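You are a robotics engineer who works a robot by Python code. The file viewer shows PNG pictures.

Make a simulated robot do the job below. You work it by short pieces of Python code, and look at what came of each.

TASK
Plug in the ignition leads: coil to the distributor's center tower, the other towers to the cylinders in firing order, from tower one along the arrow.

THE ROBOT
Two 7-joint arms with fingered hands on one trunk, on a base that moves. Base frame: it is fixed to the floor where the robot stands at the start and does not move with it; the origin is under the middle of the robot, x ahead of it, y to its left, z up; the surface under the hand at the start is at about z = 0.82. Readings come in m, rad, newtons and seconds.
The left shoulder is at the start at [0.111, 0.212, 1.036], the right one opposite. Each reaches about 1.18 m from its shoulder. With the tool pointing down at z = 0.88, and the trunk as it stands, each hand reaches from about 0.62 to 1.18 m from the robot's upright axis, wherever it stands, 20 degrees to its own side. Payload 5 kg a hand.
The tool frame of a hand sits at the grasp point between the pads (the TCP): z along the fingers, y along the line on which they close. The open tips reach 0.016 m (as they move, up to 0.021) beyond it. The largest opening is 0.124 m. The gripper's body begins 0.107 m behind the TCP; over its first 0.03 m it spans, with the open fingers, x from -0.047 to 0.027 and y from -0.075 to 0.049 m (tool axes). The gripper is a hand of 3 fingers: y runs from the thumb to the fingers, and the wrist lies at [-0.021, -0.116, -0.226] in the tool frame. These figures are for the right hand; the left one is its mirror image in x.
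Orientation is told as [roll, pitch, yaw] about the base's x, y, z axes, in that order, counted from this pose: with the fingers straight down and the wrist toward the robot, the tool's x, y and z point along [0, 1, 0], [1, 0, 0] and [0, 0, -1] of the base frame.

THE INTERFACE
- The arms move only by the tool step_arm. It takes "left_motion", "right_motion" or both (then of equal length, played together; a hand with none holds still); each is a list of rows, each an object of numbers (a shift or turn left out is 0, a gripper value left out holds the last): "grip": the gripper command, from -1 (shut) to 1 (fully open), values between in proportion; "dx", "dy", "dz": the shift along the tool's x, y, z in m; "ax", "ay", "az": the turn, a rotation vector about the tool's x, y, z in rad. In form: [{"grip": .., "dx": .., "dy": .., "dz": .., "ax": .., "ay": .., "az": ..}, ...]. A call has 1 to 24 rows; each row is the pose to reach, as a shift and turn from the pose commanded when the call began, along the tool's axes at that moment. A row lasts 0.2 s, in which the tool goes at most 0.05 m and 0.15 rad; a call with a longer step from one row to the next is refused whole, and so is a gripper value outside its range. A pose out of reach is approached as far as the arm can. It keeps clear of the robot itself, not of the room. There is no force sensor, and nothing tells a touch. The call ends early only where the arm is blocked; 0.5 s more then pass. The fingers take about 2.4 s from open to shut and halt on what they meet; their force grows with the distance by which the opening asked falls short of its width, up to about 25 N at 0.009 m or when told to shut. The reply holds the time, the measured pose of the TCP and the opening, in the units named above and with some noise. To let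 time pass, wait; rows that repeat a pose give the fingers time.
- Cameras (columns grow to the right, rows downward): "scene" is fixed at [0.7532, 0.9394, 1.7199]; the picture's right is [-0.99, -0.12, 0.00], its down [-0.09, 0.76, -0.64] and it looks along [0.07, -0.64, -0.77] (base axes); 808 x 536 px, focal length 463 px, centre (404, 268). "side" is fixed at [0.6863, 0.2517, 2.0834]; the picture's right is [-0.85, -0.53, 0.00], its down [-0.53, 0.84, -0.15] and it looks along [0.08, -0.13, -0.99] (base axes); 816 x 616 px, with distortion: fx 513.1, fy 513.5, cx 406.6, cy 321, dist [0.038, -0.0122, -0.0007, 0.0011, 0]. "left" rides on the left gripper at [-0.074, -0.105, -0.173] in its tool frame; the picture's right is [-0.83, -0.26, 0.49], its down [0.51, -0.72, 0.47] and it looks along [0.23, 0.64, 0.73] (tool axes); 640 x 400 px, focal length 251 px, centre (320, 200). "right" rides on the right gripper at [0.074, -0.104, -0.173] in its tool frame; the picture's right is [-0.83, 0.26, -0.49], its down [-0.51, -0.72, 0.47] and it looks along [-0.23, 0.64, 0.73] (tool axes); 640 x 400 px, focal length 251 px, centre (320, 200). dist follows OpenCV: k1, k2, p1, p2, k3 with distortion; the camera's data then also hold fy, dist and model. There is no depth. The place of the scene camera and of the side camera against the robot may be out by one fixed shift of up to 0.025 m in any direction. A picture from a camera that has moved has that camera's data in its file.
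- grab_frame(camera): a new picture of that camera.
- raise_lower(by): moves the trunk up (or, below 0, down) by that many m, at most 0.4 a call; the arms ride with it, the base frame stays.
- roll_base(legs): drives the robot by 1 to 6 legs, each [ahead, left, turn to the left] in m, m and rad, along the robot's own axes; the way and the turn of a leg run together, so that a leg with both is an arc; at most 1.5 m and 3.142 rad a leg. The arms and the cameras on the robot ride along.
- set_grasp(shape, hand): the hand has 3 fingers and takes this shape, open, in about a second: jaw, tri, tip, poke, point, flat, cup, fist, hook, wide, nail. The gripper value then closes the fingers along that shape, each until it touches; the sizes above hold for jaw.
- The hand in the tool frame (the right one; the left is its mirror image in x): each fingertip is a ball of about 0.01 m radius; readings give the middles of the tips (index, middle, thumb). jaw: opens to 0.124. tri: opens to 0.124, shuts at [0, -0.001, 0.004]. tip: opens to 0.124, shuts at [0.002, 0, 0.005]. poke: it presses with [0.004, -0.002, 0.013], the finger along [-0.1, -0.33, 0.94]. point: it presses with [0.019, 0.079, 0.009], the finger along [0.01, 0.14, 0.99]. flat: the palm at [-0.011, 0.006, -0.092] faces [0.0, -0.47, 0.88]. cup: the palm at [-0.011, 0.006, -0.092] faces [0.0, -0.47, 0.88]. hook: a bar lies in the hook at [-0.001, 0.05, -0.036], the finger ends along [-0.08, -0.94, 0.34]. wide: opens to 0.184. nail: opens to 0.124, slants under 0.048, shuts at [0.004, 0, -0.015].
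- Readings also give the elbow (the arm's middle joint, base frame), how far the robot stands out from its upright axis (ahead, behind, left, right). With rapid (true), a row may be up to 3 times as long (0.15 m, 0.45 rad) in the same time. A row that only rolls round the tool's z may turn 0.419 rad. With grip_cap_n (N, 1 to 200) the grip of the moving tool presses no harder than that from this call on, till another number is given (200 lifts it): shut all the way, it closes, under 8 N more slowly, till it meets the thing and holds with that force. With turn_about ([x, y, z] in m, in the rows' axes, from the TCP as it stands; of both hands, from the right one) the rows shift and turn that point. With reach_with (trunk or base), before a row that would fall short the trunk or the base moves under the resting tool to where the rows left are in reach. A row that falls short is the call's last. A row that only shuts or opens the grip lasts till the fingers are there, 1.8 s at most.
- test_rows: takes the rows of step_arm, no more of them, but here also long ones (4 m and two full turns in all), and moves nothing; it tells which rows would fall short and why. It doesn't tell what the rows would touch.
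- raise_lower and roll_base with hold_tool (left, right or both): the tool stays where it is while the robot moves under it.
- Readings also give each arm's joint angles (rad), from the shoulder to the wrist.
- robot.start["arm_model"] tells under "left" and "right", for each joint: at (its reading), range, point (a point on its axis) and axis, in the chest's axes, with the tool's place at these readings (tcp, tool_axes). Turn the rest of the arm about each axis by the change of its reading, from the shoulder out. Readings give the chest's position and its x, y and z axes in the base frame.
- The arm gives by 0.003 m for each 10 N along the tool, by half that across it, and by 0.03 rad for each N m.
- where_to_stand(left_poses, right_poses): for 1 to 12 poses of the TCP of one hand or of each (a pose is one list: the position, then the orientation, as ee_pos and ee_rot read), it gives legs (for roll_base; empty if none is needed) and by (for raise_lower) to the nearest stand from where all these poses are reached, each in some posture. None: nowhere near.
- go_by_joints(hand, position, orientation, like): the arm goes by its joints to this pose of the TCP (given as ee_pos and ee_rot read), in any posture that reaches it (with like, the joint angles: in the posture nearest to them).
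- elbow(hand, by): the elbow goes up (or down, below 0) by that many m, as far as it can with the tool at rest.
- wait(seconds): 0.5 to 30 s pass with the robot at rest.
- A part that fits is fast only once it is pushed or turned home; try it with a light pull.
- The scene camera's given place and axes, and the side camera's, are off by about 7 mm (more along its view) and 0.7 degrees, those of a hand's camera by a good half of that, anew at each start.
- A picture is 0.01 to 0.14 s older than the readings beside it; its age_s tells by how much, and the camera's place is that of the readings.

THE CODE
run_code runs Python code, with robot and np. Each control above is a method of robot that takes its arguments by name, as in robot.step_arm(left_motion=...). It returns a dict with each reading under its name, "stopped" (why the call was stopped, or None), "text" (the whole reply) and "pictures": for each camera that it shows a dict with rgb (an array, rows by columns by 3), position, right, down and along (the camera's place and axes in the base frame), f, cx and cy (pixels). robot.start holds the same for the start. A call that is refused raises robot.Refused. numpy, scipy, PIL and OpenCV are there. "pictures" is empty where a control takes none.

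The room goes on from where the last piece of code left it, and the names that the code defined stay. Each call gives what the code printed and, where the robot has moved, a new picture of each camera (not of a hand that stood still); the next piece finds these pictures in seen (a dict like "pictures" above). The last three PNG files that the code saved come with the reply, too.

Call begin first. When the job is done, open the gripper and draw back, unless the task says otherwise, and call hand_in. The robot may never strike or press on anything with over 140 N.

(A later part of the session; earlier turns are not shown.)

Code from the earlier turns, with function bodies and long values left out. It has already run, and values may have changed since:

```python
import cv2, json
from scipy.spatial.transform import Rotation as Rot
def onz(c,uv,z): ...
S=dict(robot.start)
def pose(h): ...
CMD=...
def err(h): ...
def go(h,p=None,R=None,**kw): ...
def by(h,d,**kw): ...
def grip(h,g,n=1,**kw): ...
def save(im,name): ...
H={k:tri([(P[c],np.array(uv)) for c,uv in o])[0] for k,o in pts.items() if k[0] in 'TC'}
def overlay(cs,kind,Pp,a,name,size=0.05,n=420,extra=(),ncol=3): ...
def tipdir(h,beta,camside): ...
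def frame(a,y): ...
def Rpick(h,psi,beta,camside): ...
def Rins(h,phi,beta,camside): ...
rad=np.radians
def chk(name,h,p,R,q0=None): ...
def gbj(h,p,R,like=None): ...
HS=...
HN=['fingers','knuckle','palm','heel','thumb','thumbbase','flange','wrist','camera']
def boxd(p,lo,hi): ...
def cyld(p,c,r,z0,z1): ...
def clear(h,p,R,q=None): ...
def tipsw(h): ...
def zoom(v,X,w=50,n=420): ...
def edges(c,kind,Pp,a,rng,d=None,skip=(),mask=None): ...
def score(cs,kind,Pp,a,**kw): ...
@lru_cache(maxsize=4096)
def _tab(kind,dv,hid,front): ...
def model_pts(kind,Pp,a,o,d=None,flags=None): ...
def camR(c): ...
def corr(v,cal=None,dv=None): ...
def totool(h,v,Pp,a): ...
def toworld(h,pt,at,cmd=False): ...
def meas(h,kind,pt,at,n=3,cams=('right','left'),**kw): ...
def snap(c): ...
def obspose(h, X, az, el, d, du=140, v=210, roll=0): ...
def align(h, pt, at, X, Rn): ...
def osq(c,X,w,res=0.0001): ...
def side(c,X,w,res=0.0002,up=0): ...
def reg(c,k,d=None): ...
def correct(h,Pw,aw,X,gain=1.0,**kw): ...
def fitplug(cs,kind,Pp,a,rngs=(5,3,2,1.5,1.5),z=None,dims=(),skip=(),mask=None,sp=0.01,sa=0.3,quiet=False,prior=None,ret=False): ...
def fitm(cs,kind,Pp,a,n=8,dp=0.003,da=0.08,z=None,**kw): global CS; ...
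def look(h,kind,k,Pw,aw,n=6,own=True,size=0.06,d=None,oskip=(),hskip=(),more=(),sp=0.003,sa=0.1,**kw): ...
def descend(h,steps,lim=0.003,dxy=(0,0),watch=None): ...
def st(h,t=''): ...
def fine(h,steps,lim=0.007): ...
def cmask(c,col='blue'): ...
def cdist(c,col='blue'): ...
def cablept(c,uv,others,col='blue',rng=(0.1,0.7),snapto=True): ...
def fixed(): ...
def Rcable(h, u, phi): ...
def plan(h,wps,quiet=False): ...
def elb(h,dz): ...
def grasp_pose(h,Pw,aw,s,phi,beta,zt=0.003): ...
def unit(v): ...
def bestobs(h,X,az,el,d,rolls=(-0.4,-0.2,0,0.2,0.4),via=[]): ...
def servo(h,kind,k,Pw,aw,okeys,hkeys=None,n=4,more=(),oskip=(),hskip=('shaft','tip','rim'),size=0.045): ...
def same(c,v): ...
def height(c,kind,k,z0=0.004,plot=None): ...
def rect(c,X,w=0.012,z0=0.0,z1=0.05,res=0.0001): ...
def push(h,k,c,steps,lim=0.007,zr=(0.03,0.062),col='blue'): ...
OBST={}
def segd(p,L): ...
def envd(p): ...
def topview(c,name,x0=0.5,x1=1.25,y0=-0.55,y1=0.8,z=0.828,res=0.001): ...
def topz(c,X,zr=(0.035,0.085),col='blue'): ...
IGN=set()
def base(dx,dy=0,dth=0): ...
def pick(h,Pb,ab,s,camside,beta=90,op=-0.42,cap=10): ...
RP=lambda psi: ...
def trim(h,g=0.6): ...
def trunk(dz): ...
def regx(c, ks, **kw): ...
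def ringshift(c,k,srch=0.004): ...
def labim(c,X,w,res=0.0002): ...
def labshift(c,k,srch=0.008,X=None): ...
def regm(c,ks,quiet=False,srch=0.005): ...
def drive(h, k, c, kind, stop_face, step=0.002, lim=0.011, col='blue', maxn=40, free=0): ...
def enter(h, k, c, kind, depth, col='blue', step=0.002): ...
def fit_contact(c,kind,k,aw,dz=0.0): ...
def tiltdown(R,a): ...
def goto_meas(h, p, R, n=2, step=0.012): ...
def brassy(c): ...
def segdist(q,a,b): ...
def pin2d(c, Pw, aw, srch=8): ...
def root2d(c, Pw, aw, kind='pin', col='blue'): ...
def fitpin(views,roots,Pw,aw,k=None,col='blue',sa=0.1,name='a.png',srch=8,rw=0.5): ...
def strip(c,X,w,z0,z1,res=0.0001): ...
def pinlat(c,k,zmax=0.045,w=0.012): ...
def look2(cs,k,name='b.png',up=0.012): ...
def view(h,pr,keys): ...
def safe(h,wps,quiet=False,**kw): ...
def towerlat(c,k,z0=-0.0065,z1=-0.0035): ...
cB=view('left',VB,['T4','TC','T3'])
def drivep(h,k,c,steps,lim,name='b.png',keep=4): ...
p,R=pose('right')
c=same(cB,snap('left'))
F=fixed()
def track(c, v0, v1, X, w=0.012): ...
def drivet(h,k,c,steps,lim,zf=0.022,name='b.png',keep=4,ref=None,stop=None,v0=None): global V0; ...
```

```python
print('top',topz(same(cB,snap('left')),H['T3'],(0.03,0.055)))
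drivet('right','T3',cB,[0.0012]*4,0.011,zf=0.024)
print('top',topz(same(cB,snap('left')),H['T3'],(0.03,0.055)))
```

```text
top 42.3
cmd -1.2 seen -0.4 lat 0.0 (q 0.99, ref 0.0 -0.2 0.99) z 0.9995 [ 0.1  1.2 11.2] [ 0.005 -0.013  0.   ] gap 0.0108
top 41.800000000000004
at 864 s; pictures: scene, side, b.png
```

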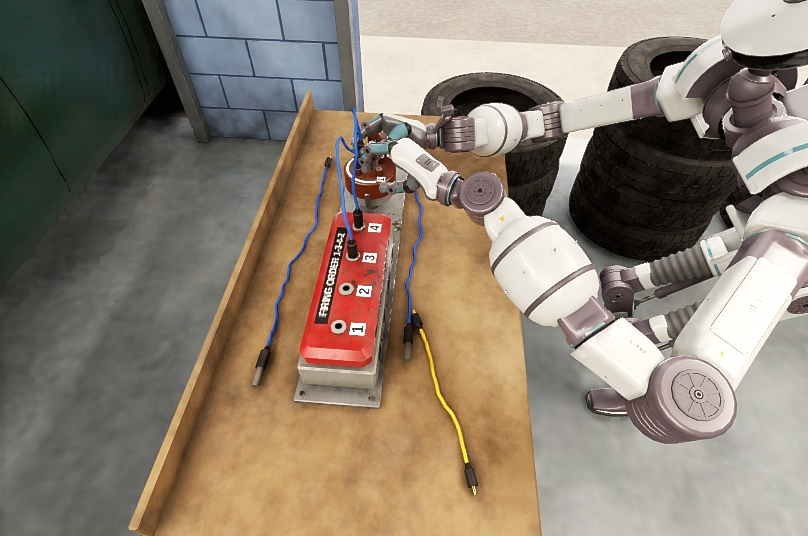

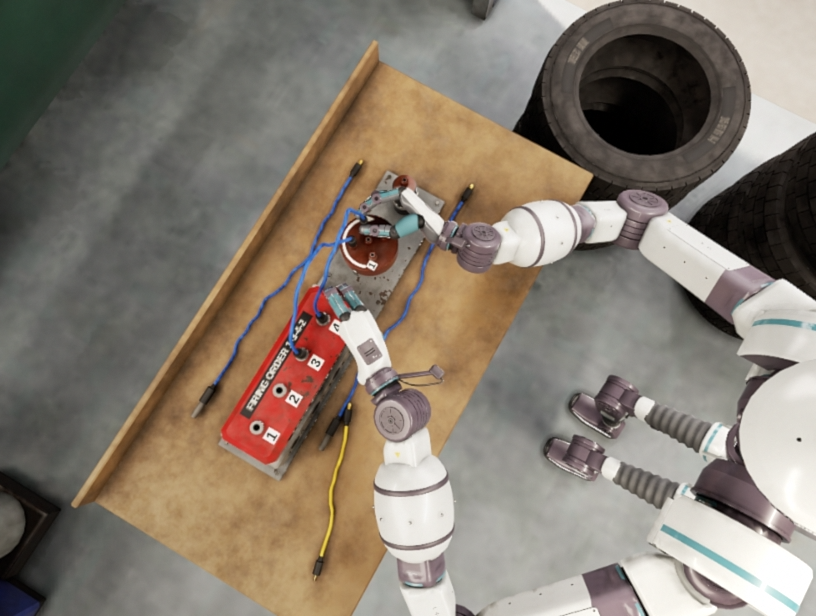

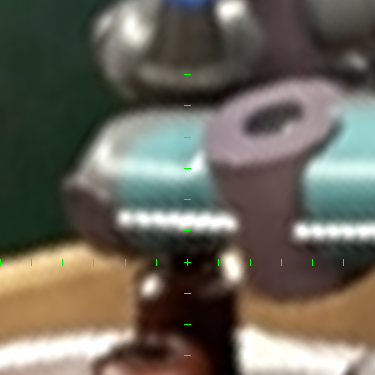

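```python
by('right',[0,0,0.0095],step=0.003)
grip('right',-0.6,2)
c=same(cB,snap('left'));print('top',topz(c,H['T3'],(0.03,0.055)));im1=side(c,H['T3'],0.035,res=0.00014,up=0.018)
by('right',[0,0,0.0055],step=0.003)
c=same(cB,snap('left'));im2=side(c,H['T3'],0.035,res=0.00014,up=0.018)
grip('right',-1,3,grip_cap_n=25)
c=same(cB,snap('left'));print('top',topz(c,H['T3'],(0.03,0.055)));im3=side(c,H['T3'],0.035,res=0.00014,up=0.018)
save(np.hstack([im1,im2,im3]),'a.png');print(err('right'))
```

```text
right at [ 0.9714 -0.0263  0.999 ] err mm [0.7 1.2 1.2] rad [ 0.004 -0.001  0.001] gap 0.0112 q [1.44, 0.499, -0.853, 1.751, -0.131, -0.897, 2.417]
right gap 0.0272 [[0.0114, 0.0214, 0.0051], [-0.0119, 0.0219, 0.0045], [0.0003, -0.0243, 0.0031]] None
top 43.8
right at [ 0.9702 -0.0286  1.0049] err mm [-0.5 -1.1  1.6] rad [ 0.    -0.004  0.001] gap 0.0272 q [1.445, 0.501, -0.85, 1.758, -0.122, -0.904, 2.409]
right gap 0.0127 [[0.012, 0.0125, 0.0051], [-0.0132, 0.0145, 0.0045], [-0.0001, -0.0175, 0.0035]] None
top 44.1
(array([-0.0004, -0.0011,  0.0017]), array([ 0.0017, -0.0031, -0.0024]))
at 870 s; pictures: scene, right, side, a.png
```

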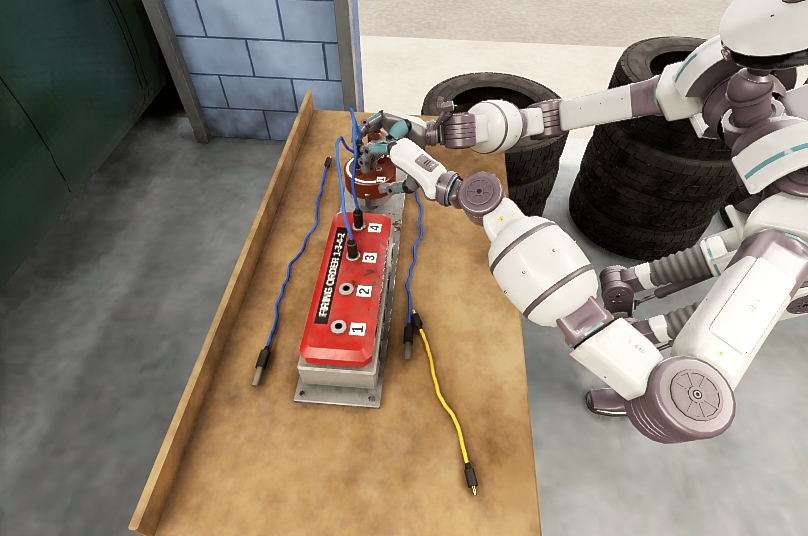

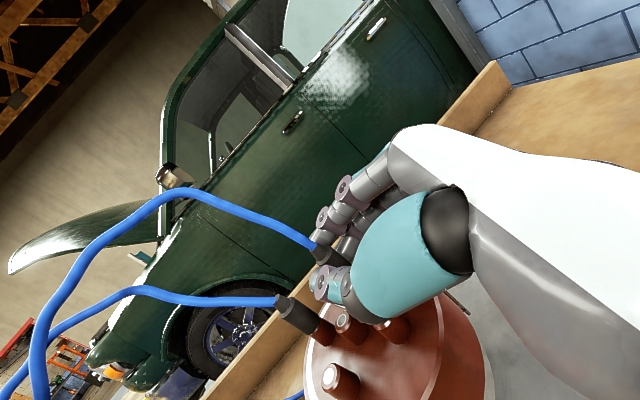

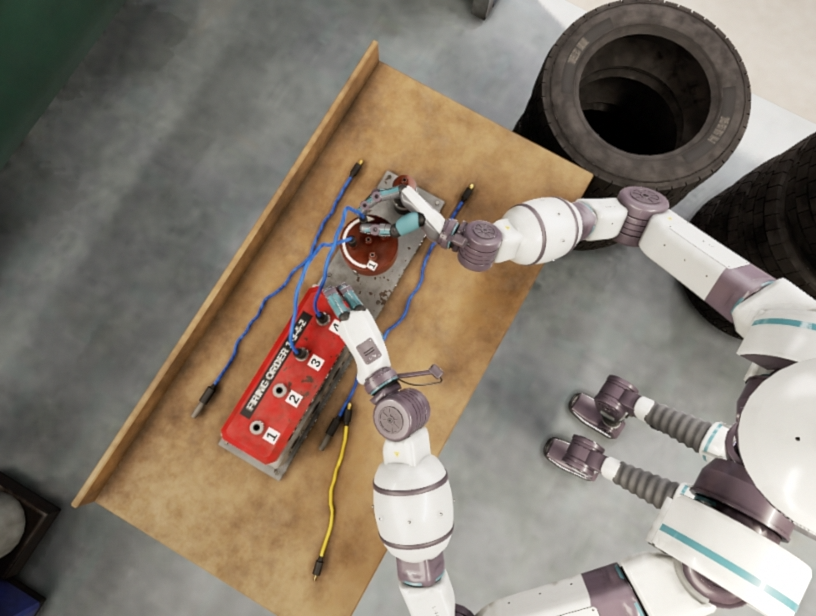

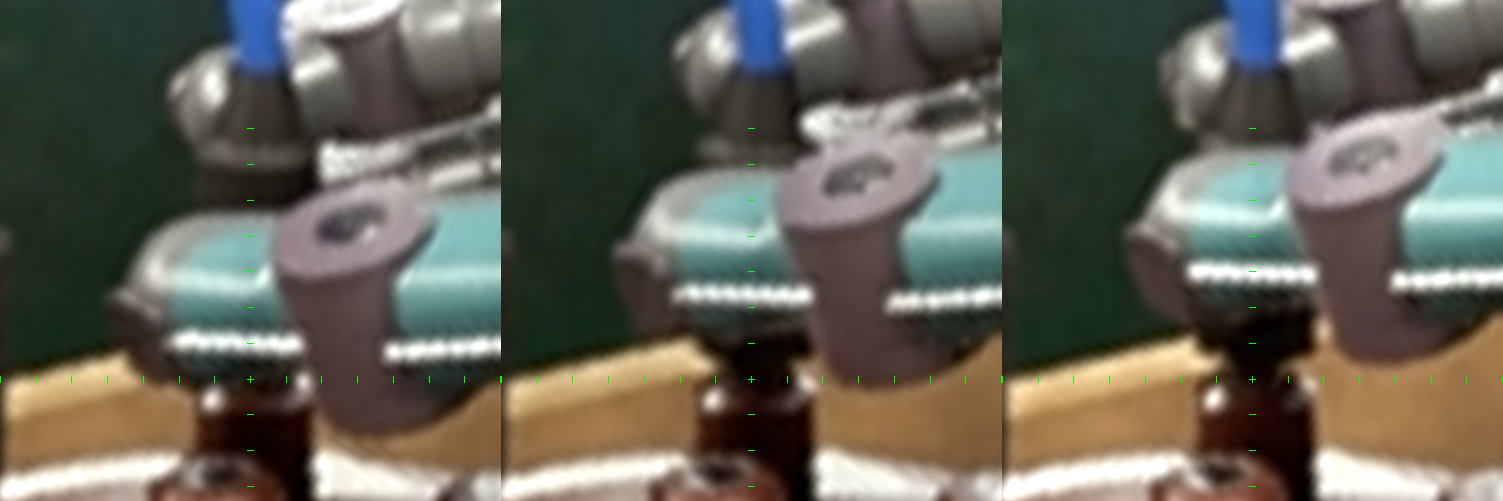

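```python
f=drive('right','T3',cB,'pin',0.5,step=0.002,lim=0.0105,maxn=12)
save(side(same(cB,snap('left')),H['T3'],0.035,res=0.00014,up=0.018),'a.png')
```

```text
cmd 1.0013 z 1.0044 [-0.3 -0.9  3.1] [ 0.002 -0.003 -0.002] face 6.0 gap 0.0111
cmd 0.9993 z 1.0049 [ 0.7 -1.9  5.6] [ 0.002 -0.007 -0.   ] face 5.6 gap 0.011
cmd 0.9973 z 1.0038 [ 0.6 -1.4  6.5] [ 0.002 -0.01  -0.001] face 4.7 gap 0.011
cmd 0.9953 z 1.0015 [-0.5 -0.7  6.2] [ 0.    -0.01  -0.001] face 2.0 gap 0.011
cmd 0.9933 z 0.9998 [ 1.2 -0.8  6.5] [ 0.    -0.01  -0.001] face 0.5 gap 0.0111
at 874 s; pictures: scene, right, side, a.png
```

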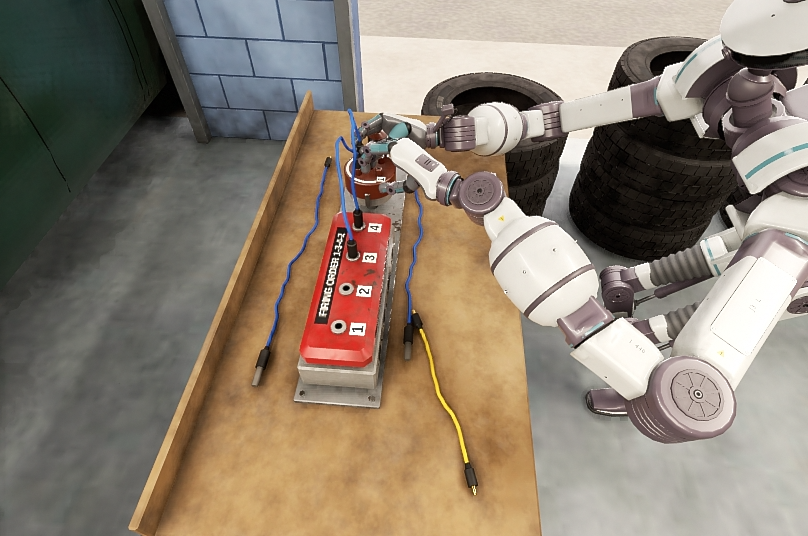

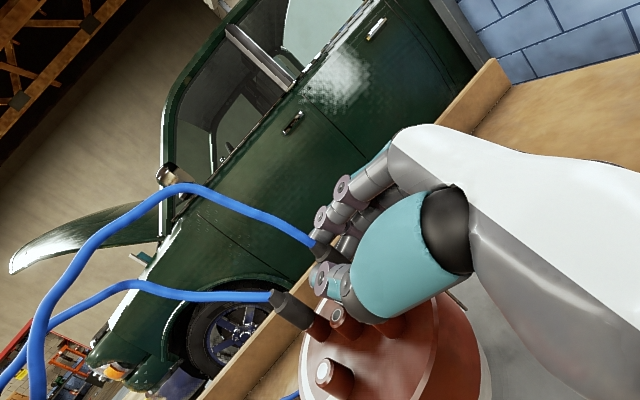

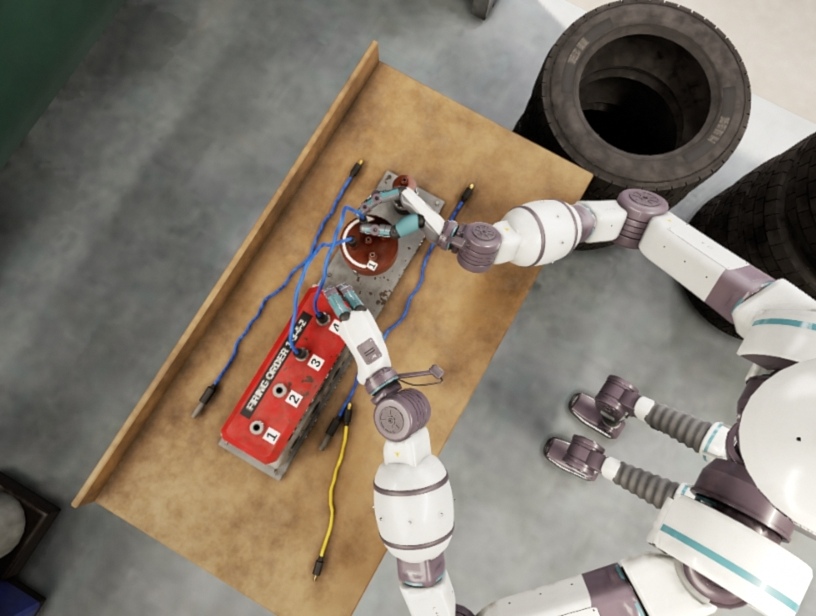

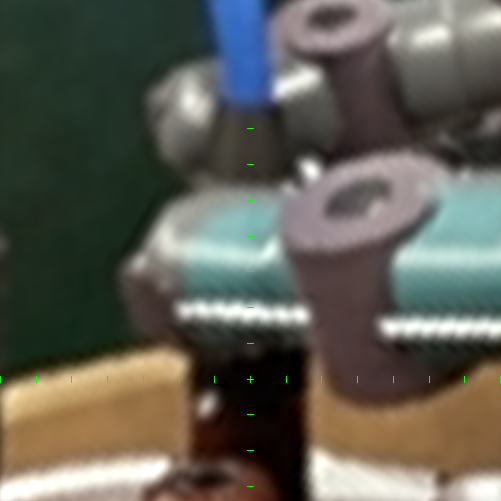

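```python
zr=(0.03,0.05)
push('right','T3',cB,[0.0012,0.0012],lim=0.0085,zr=zr)
push('right','T3',cB,[-0.005,-0.003,-0.002],lim=1,zr=zr)
push('right','T3',cB,[0.004,0.004],lim=0.0085,zr=zr)
push('right','T3',cB,[-0.005],lim=1,zr=zr)
grip('right',-0.55,2)
p,R=CMD['right'];go('right',p-R[:,2]*0.02+[0,0,0.008],R,step=0.006,quiet=True)
IGN.add('D');p,R=CMD['right'];safe('right',[(p-R[:,2]*0.06+[0,0,0.02],R)],step=0.015,margin=0.003)
c=same(cB,snap('left'));print(topz(c,H['T3'],zr))
save(np.hstack([side(c,H['T2'],0.035,res=0.00014,up=0.018),side(c,H['T3'],0.035,res=0.00014,up=0.018)]),'a.png')
```

```text
cmd 0.9921 z 0.9996 [ 1.1 -0.9  7.5] [ 0.    -0.012  0.001] top 38.6 gap 0.011
cmd 0.9909 z 0.9995 [ 1.  -1.   8.6] [ 0.002 -0.013  0.001] top 38.6 gap 0.011
cmd 0.9959 z 0.9999 [ 1.2 -1.   4. ] [ 0.    -0.006 -0.002] top 38.7 gap 0.011
cmd 0.9989 z 1.0003 [ 1.1 -0.9  1.4] [-0.    -0.005 -0.   ] top 39.4 gap 0.011
cmd 1.0009 z 1.0013 [-0.6 -2.2  0.4] [-0.    -0.002  0.   ] top 39.6 gap 0.0111
cmd 0.9969 z 1.0009 [-0.6 -2.5  4. ] [-0.002 -0.007 -0.   ] top 39.6 gap 0.0111
cmd 0.9929 z 1.0005 [-0.3 -1.1  7.6] [ 0.001 -0.008 -0.003] top 39.2 gap 0.0111
cmd 0.9979 z 1.0009 [ 0.1 -0.9  3. ] [-0.001 -0.004 -0.004] top 39.3 gap 0.0111
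right gap 0.0282 [[0.0117, 0.0242, 0.0053], [-0.0123, 0.0233, 0.0053], [0.0, -0.0251, 0.0029]] None
plan right ikerr 0.0000 limit (0.56, 4) q [ 1.42  0.65 -0.8   1.95 -0.02 -0.97  2.39] [(0.021, 'knuckle', 'coil'), (0.024, 'tips', 'towers')]
right at [ 0.9145 -0.0835  1.0418] err mm [ 0.1 -0.9  1.9] rad [ 0.002 -0.002  0.001] gap 0.0282 q [1.421, 0.656, -0.808, 1.955, -0.023, -0.974, 2.4]
39.300000000000004
at 888 s; pictures: scene, right, side, a.png
```

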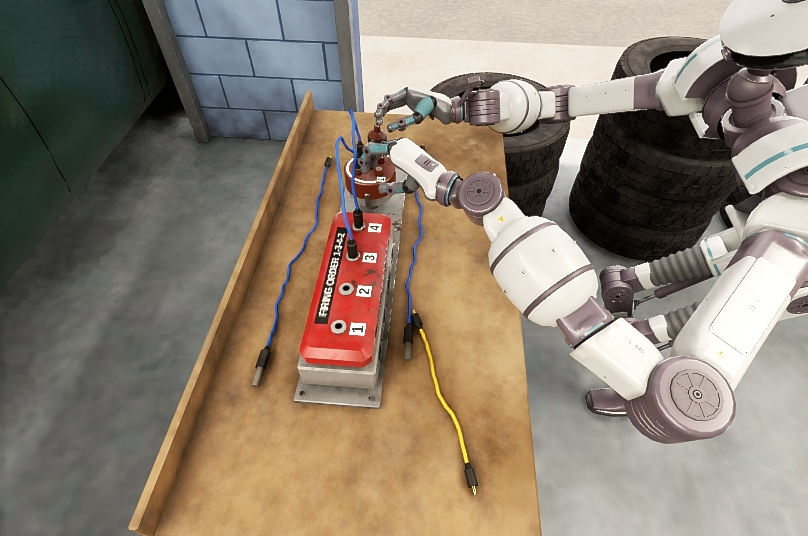

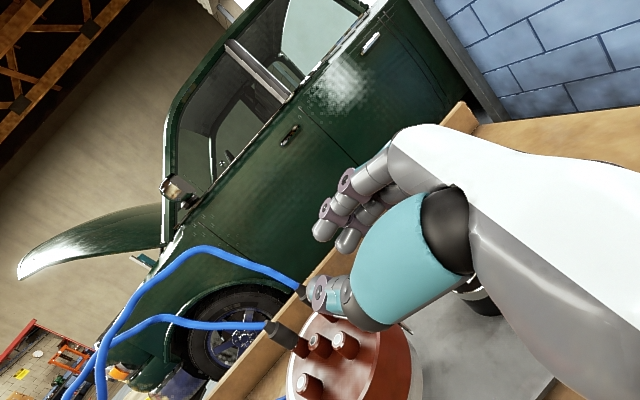

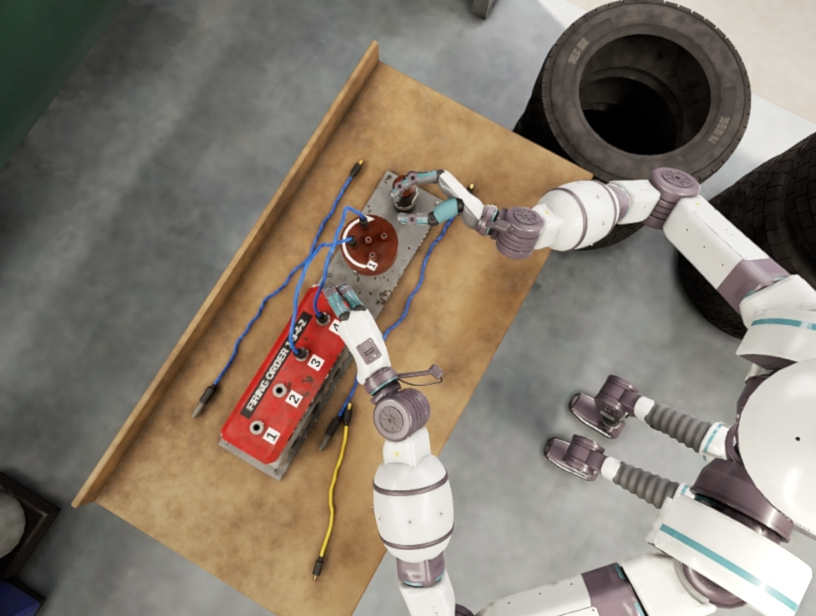

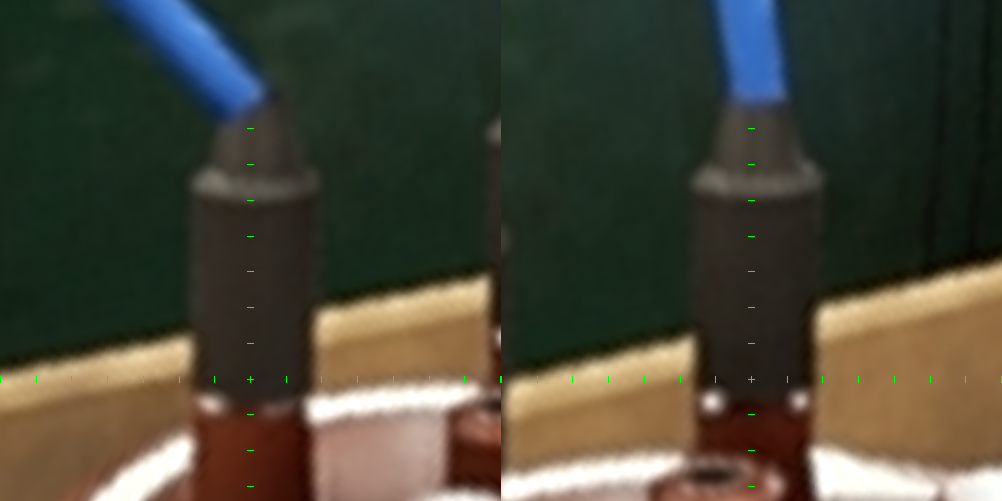

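```python
cr=regm(corr(snap('right')),['T1','T4','TC']);cl=same(cB,snap('left'));F=fixed()
def trace(c,uvs,others,col='blue',rng=(0.12,0.6)):
    out=[]
    for uv in uvs:
        X,e=cablept(c,uv,others,col,rng);print(uv,np.round(X,4),e);out.append(X)
    return np.array(out)
pts=trace(cr,[(285,280),(245,262),(205,250),(180,258),(150,285),(122,318),(104,350),(100,385)],[cl]+F,rng=(0.2,0.45))
p,R=CMD['left'];safe('left',[(p+[-0.08,0.06,0.05],R)],margin=0.005)
```

```text
regm right [-1.4 -2.2  1.4  0.2 -0.   3.8] res px [-0.2  0.1  0.7 -2.4 -0.2  0.6]
(285, 280) [ 0.9727 -0.027   1.0342] -8.8
(245, 262) [ 0.9788 -0.0151  1.078 ] -11.2
(205, 250) [ 0.9817 -0.0035  1.1166] -7.1
(180, 258) [0.9755 0.0153 1.1286] -7.1
(150, 285) [0.9664 0.0456 1.1352] -7.2
(122, 318) [0.9581 0.0789 1.1329] -11.0
(104, 350) [0.9533 0.1085 1.1281] -8.7
(100, 385) [0.946  0.1313 1.1107] 6.4
plan left ikerr 0.0000 limit (0.4, 4) q [ 1.8   1.2  -1.07  2.11  0.51 -0.54  0.95] [(0.06, 'fingers', 'cableC'), (0.075, 'tips', 'cableC')]
left at [0.8191 0.2163 1.1147] err mm [-2.8  0.3  2.6] rad [ 0.001 -0.001  0.001] gap 0.0327 q [1.787, 1.201, -1.044, 2.121, 0.529, -0.543, 0.934]
at 889 s; pictures: scene, left, side
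```

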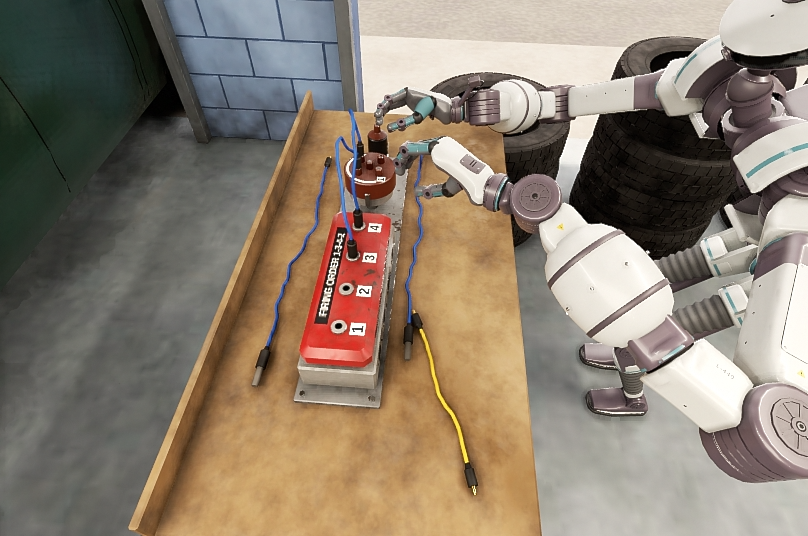

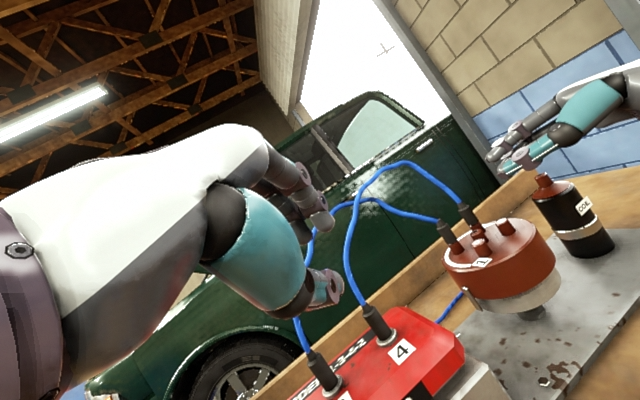

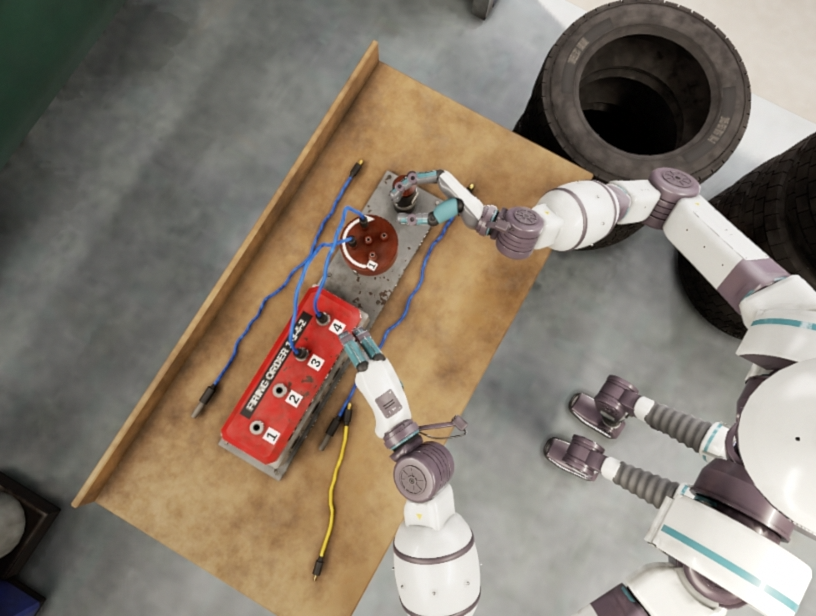

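```python
OBST['D']=np.vstack([[H['T3']],pts[:7],[[0.947,0.14,1.105],[0.941,0.175,1.06],H['C4']+[0,0,0.055],H['C4']]]);IGN.clear()
F=fixed()
A=onz(F[1],np.array([317,574.]),0.8285);B=onz(F[1],np.array([321,558.]),0.8285);print(A,B)
Py,ay=fitm(F,'pin',A,unit(A-B),n=8,dp=0.003,da=0.1,z=0.8285)
overlay(CS,'pin',Py,ay,'a.png',0.05,n=400)
L=[onz(F[1],np.array(u,float),0.823) for u in[(321,558),(327,540),(331,520),(332,500),(334,480),(340,462),(345,440),(347,424)]];print(np.round(L,3),np.linalg.norm(np.diff(L,axis=0),axis=1).sum())
Rp=Rpick('left',np.arctan2(ay[1],ay[0]),rad(88),0);C=Py-ay*0.017
plan('left',[(np.array([0.76,0.42,1.08]),CMD['left'][1]),(np.r_[C[:2],0.95],Rp),(np.r_[C[:2],0.835],Rp)])
```

```text
[0.6543 0.6861 0.8285] [0.6652 0.6533 0.8285]
score 49.7 pin P [0.6555 0.6863 0.8286] a [-0.329   0.9443 -0.0077] sd mm [0.3 0.5 0.4] [0.019 0.012 0.019] off []
[[0.665 0.655 0.823]
 [0.675 0.616 0.823]
 [0.691 0.575 0.823]
 [0.713 0.537 0.823]
 [0.734 0.497 0.823]
 [0.744 0.455 0.823]
 [0.761 0.407 0.823]
 [0.778 0.373 0.823]] 0.30504343850202886
plan left ikerr 0.0001 limit (0.4, 4) q [ 1.65  1.64 -1.25  1.82  1.11 -0.86  0.72] [(-0.001, 'tips', 'table'), (0.024, 'fingers', 'table')]
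at 889 s; pictures: a.png
```

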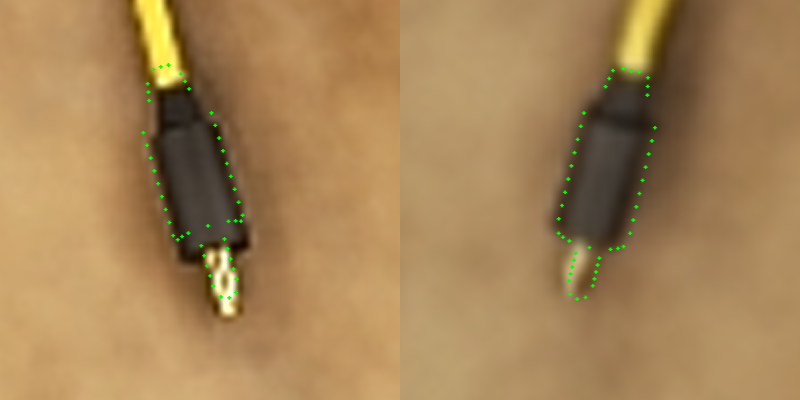

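```python
grip('left',-0.42,1)
ph=np.r_[C[:2],0.90]+Rp[:,0]*0.05
safe('left',[(np.array([0.76,0.42,1.08]),CMD['left'][1]),(ph+[0,0,0.08],Rp),(ph,Rp)])
robot.wait(seconds=0.5);c1=corr(snap('left'))
safe('left',[(np.r_[C[:2],0.865],Rp)],step=0.015);robot.wait(seconds=0.5);c2=corr(snap('left'))
P1,a1=fitm([c1,dict(c2,free=0.001)],'pin',Py,ay,n=10,dp=0.003,da=0.06,z=0.8285)
overlay(CS,'pin',P1,a1,'a.png',0.05,n=450)
```

```text
left gap 0.0351 [[-0.0128, 0.0282, 0.0055], [0.0122, 0.0286, 0.0048], [0.0, -0.0291, 0.0041]] None
plan left ikerr 0.0001 limit (0.4, 4) q [ 1.66  1.7  -1.15  1.77  1.27 -0.92  0.53] [(0.066, 'tips', 'table'), (0.091, 'fingers', 'table')]
left at [0.6445 0.7211 0.9025] err mm [-0.2  3.6  0.8] rad [-0.002 -0.001 -0.   ] gap 0.0355 q [1.649, 1.703, -1.134, 1.758, 1.288, -0.922, 0.517]
plan left ikerr 0.0000 limit (0.68, 4) q [ 1.62  1.65 -1.16  1.83  1.15 -0.92  0.68] [(0.029, 'tips', 'table'), (0.054, 'fingers', 'table')]
left at [0.6605 0.673  0.8652] err mm [-0.6  2.7  0.2] rad [-0.001  0.001  0.001] gap 0.0355 q [1.607, 1.653, -1.148, 1.824, 1.164, -0.913, 0.674]
score 65.8 pin P [0.6554 0.6869 0.8284] a [-0.299   0.9542  0.0008] sd mm [0.2 0.3 0.4] [0.011 0.01  0.018] off [[-0.4, -0.7, -0.4]]
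at 899 s; pictures: scene, left, side, a.png
```

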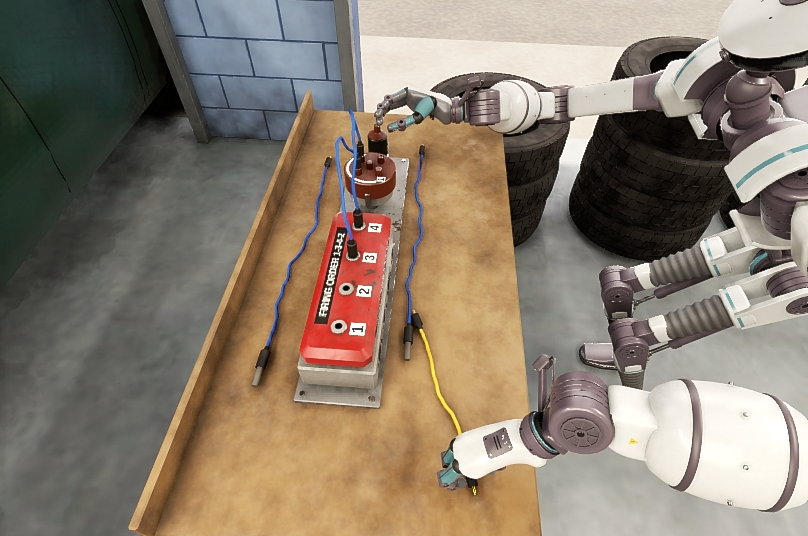

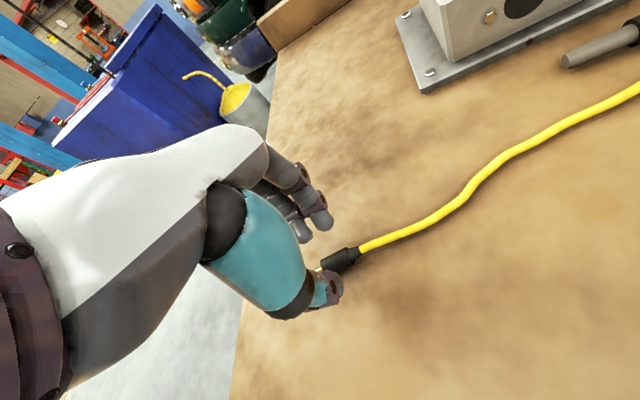

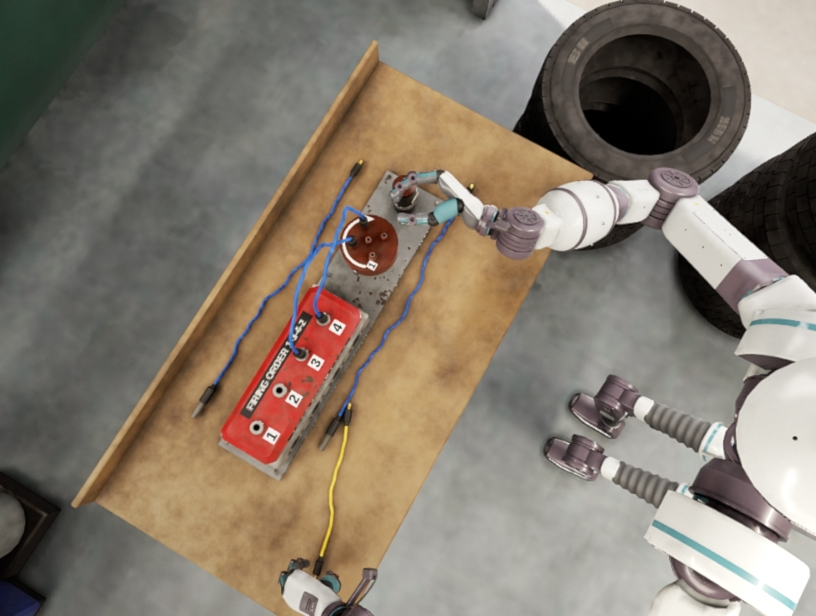

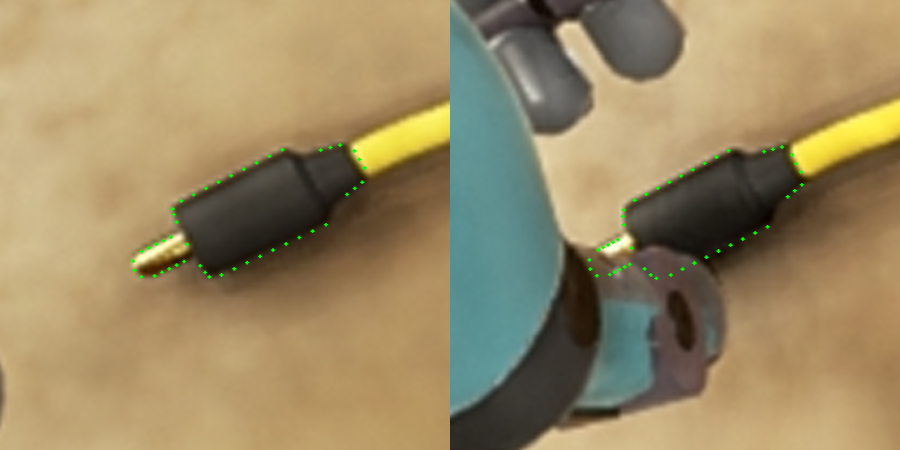

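```python
ok=pick('left',P1,a1,0.016,0,beta=88)
grip('left',-1,2,grip_cap_n=16)
c=corr(snap('left'));pp,RR=pose('left')
pt0=np.array([0.016,0,0.007]);P2,a2=fitm([c],'pin',pp+RR@pt0,RR@tipdir('left',rad(88),0),n=6,dp=0.001,da=0.04,sp=0.002,sa=0.06,skip=('shaft','tip'))
print('tool',RR.T@(P2-pp),RR.T@a2);overlay(CS,'pin',P2,a2,'a.png',0.04,n=500)
```

```text
left gap 0.0355 [[-0.0128, 0.0282, 0.0055], [0.0122, 0.0286, 0.0048], [0.0, -0.0291, 0.0041]] None
plan left ikerr 0.0000 limit (0.69, 4) q [ 1.6   1.66 -1.15  1.82  1.18 -0.89  0.64] [(0.026, 'tips', 'table'), (0.051, 'fingers', 'table')]
left at [0.6605 0.6729 0.8632] err mm [0.3 1.3 1.2] rad [ 0.    -0.001  0.001] gap 0.0355 q [1.604, 1.655, -1.15, 1.817, 1.183, -0.892, 0.634]
  z [0.6599 0.6731 0.8411] [-0.1  2.2  2.1]
  z [0.6597 0.6722 0.8374] [-0.3  1.3  0.9]
  z [0.66   0.6708 0.8372] [-0.  -0.1  2.7]
  z [0.66   0.6707 0.837 ] [-0.  -0.2  4.5]
  z [0.661  0.6704 0.8364] [ 1.  -0.5  5.4]
left gap 0.0107 [[-0.0118, 0.0173, 0.0052], [0.0123, 0.0137, 0.0052], [0.0002, -0.0209, 0.0052]] None
lifted, gap 0.0106 [[-0.0121, 0.0149, 0.0053], [0.0123, 0.0137, 0.0052], [0.0, -0.0178, 0.0034]]
left gap 0.0101 [[-0.0121, 0.0149, 0.0053], [0.0123, 0.0137, 0.0052], [-0.0006, -0.0175, 0.0044]] None
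score 16.7 pin P [0.6523 0.6869 0.8455] a [-0.3103  0.9494 -0.0476] sd mm [0.8 1.  1.4] [0.028 0.012 0.039] off []
tool [ 0.017  -0.0026  0.0102] [ 0.9966 -0.0119  0.0815]
at 911 s; pictures: scene, left, side, a.png
```

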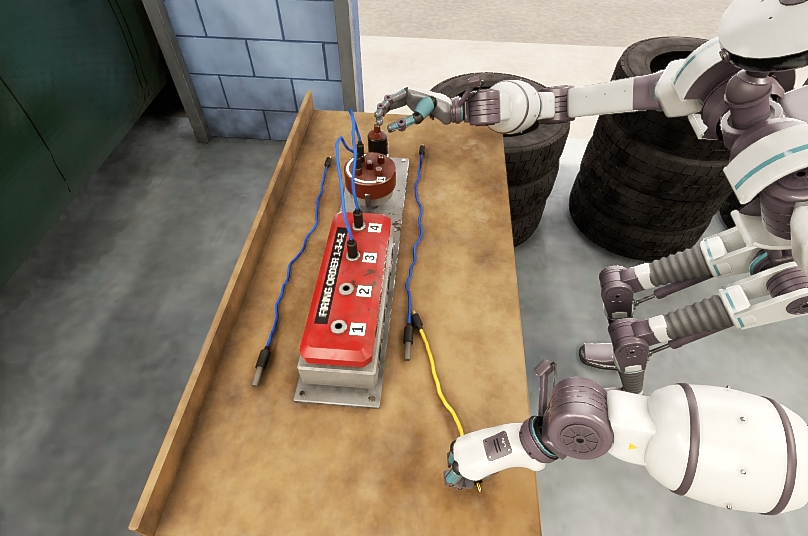

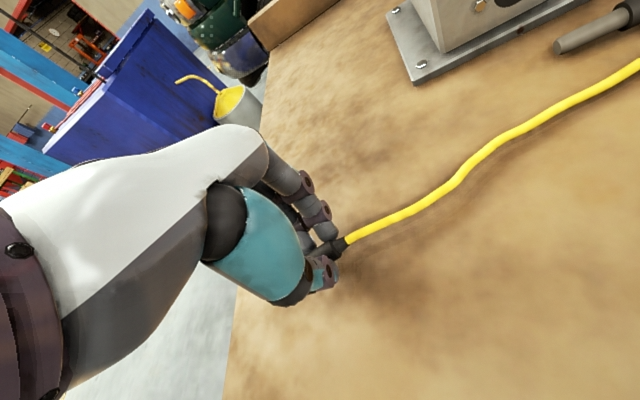

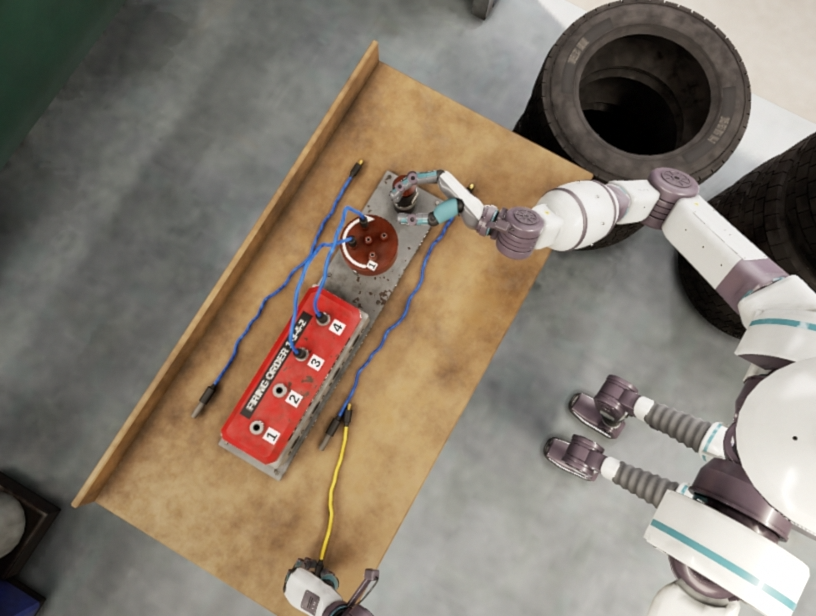

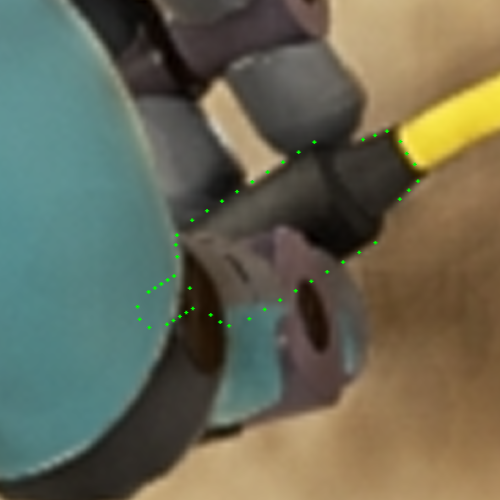

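```python
pt=np.array([0.0165,-0.0015,0.009]);at=unit([0.997,-0.02,0.07])
R0=CMD['left'][1]
Rm=Rins('left',rad(-30),rad(87),0)
from scipy.spatial.transform import Slerp
sl=Slerp([0,1],Rot.from_matrix([R0,Rm]))
wps=[(np.array([0.68,0.62,0.95]),R0),(np.array([0.71,0.53,1.08]),sl(0.1).as_matrix()),(np.array([0.75,0.46,1.18]),sl(0.4).as_matrix()),(np.array([0.78,0.38,1.18]),Rm)]
safe('left',wps,step=0.02,astep=0.06)
```

```text
plan left ikerr 0.0000 limit (0.11, 7) q [ 1.59  1.43 -0.87  2.26  0.19 -0.94  2.89] [(0.041, 'tips', 'table'), (0.066, 'fingers', 'table')]
left at [0.7787 0.3835 1.1803] err mm [-1.3  3.5  0.3] rad [-0.245  0.185  0.007] gap 0.0 q [1.51, 1.436, -0.785, 2.26, 0.201, -0.934, 2.876]
at 923 s; pictures: scene, left, side
```

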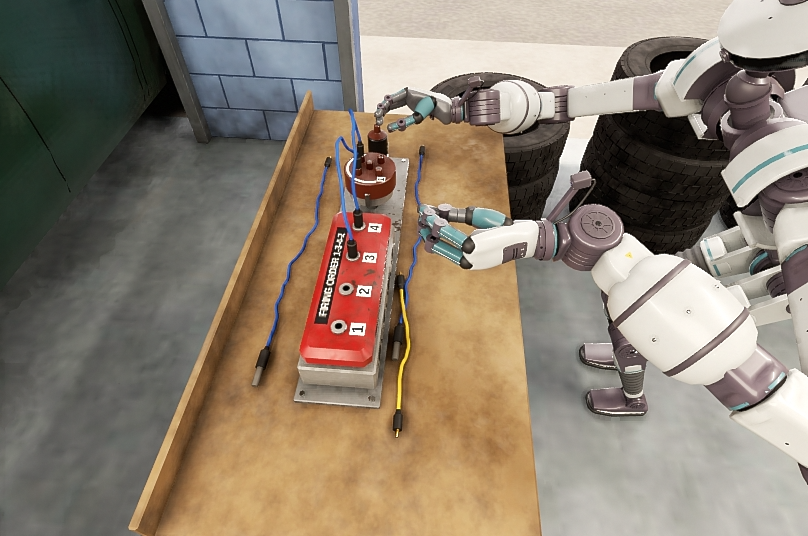

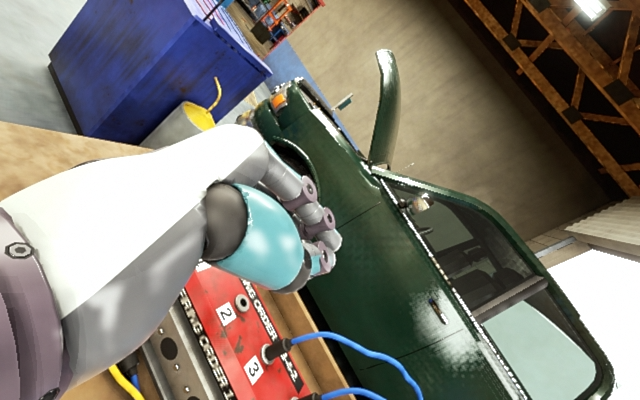

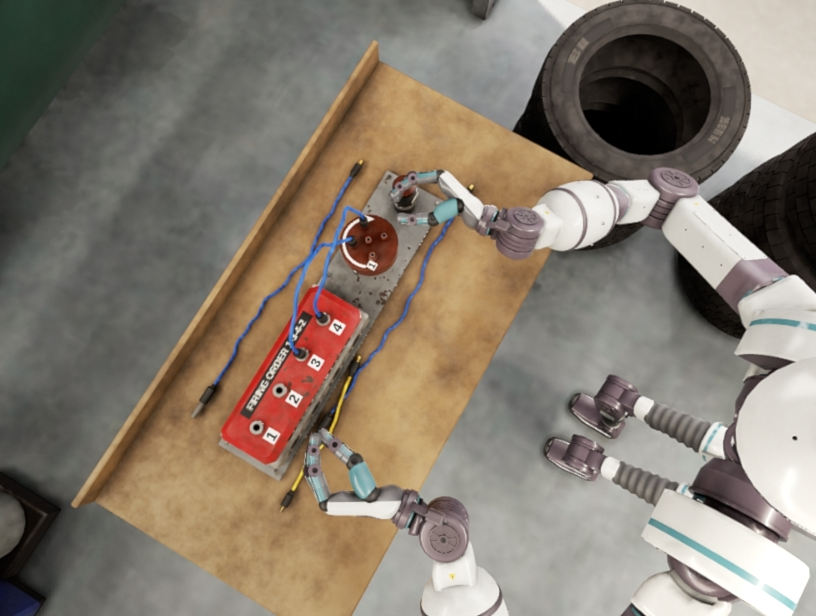

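```python
print(S['text'][-900:])
CMD['left']=pose('left')
grip('left',-0.42,1)
Rp=Rpick('left',rad(100),rad(88),0)
safe('left',[(np.array([0.74,0.55,1.10]),sl(0.45).as_matrix()),(np.array([0.74,0.66,1.0]),Rp)])
F=fixed();topview(F[1],'a.png',x0=0.65,x1=0.95,y0=0.15,y1=0.7,z=0.828,res=0.0005)
```

```text
, 1.043]
left_finger_gap: 0.0
left_shape: tri
left_fingertips: [[-0.0127, 0.0066, 0.0042], [0.0118, 0.0049, 0.0037], [-0.0015, -0.0048, 0.0019]]
left_joint angles: [1.51, 1.436, -0.785, 2.26, 0.201, -0.934, 2.876]
left_elbow: [0.1952, 0.6807, 1.0989]
right_ee_pos: [0.914, -0.0856, 1.0422]
right_ee_rot: [1.395, -0.062, -0.785]
right_finger_gap: 0.0282
right_shape: tri
right_fingertips: [[0.0117, 0.0242, 0.0053], [-0.0123, 0.0233, 0.0053], [0.0, -0.0251, 0.0029]]
right_joint angles: [1.428, 0.656, -0.806, 1.96, -0.017, -0.981, 2.396]
right_elbow: [0.416, -0.4826, 0.8857]
left joints allow a turn about the tool's z of: [1.047, -1.571]
trunk travel left (down, up): [-0.326, 0.237]
robot x, y, heading: [0.0183, 0.002, -0.003]
stands out: [0.935, 0.289, 0.768, 0.576]
chest position: [0.0889, -0.0004, 1.1458]
chest axes: [[0.8315, -0.0014, -0.5555], [0.0017, 1.0, 0.0], [0.5555, -0.001, 0.8315]]
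left gap 0.0356 [[-0.0124, 0.0269, 0.0044], [0.0129, 0.0272, 0.0048], [0.0002, -0.0294, 0.004]] None
plan left ikerr 0.0000 limit (0.37, 4) q [ 1.6   1.43 -0.74  1.62  1.27 -1.24  0.32] [(0.148, 'fingers', 'engine'), (0.15, 'tips', 'engine')]
left at [0.7698 0.6931 1.0702] err mm [29.8 33.1 70.2] rad [ 0.246 -0.223  0.299] gap 0.0354 q [1.546, 1.417, -0.609, 1.665, 1.019, -1.171, 0.293]
at 930 s; pictures: scene, left, side, a.png
```

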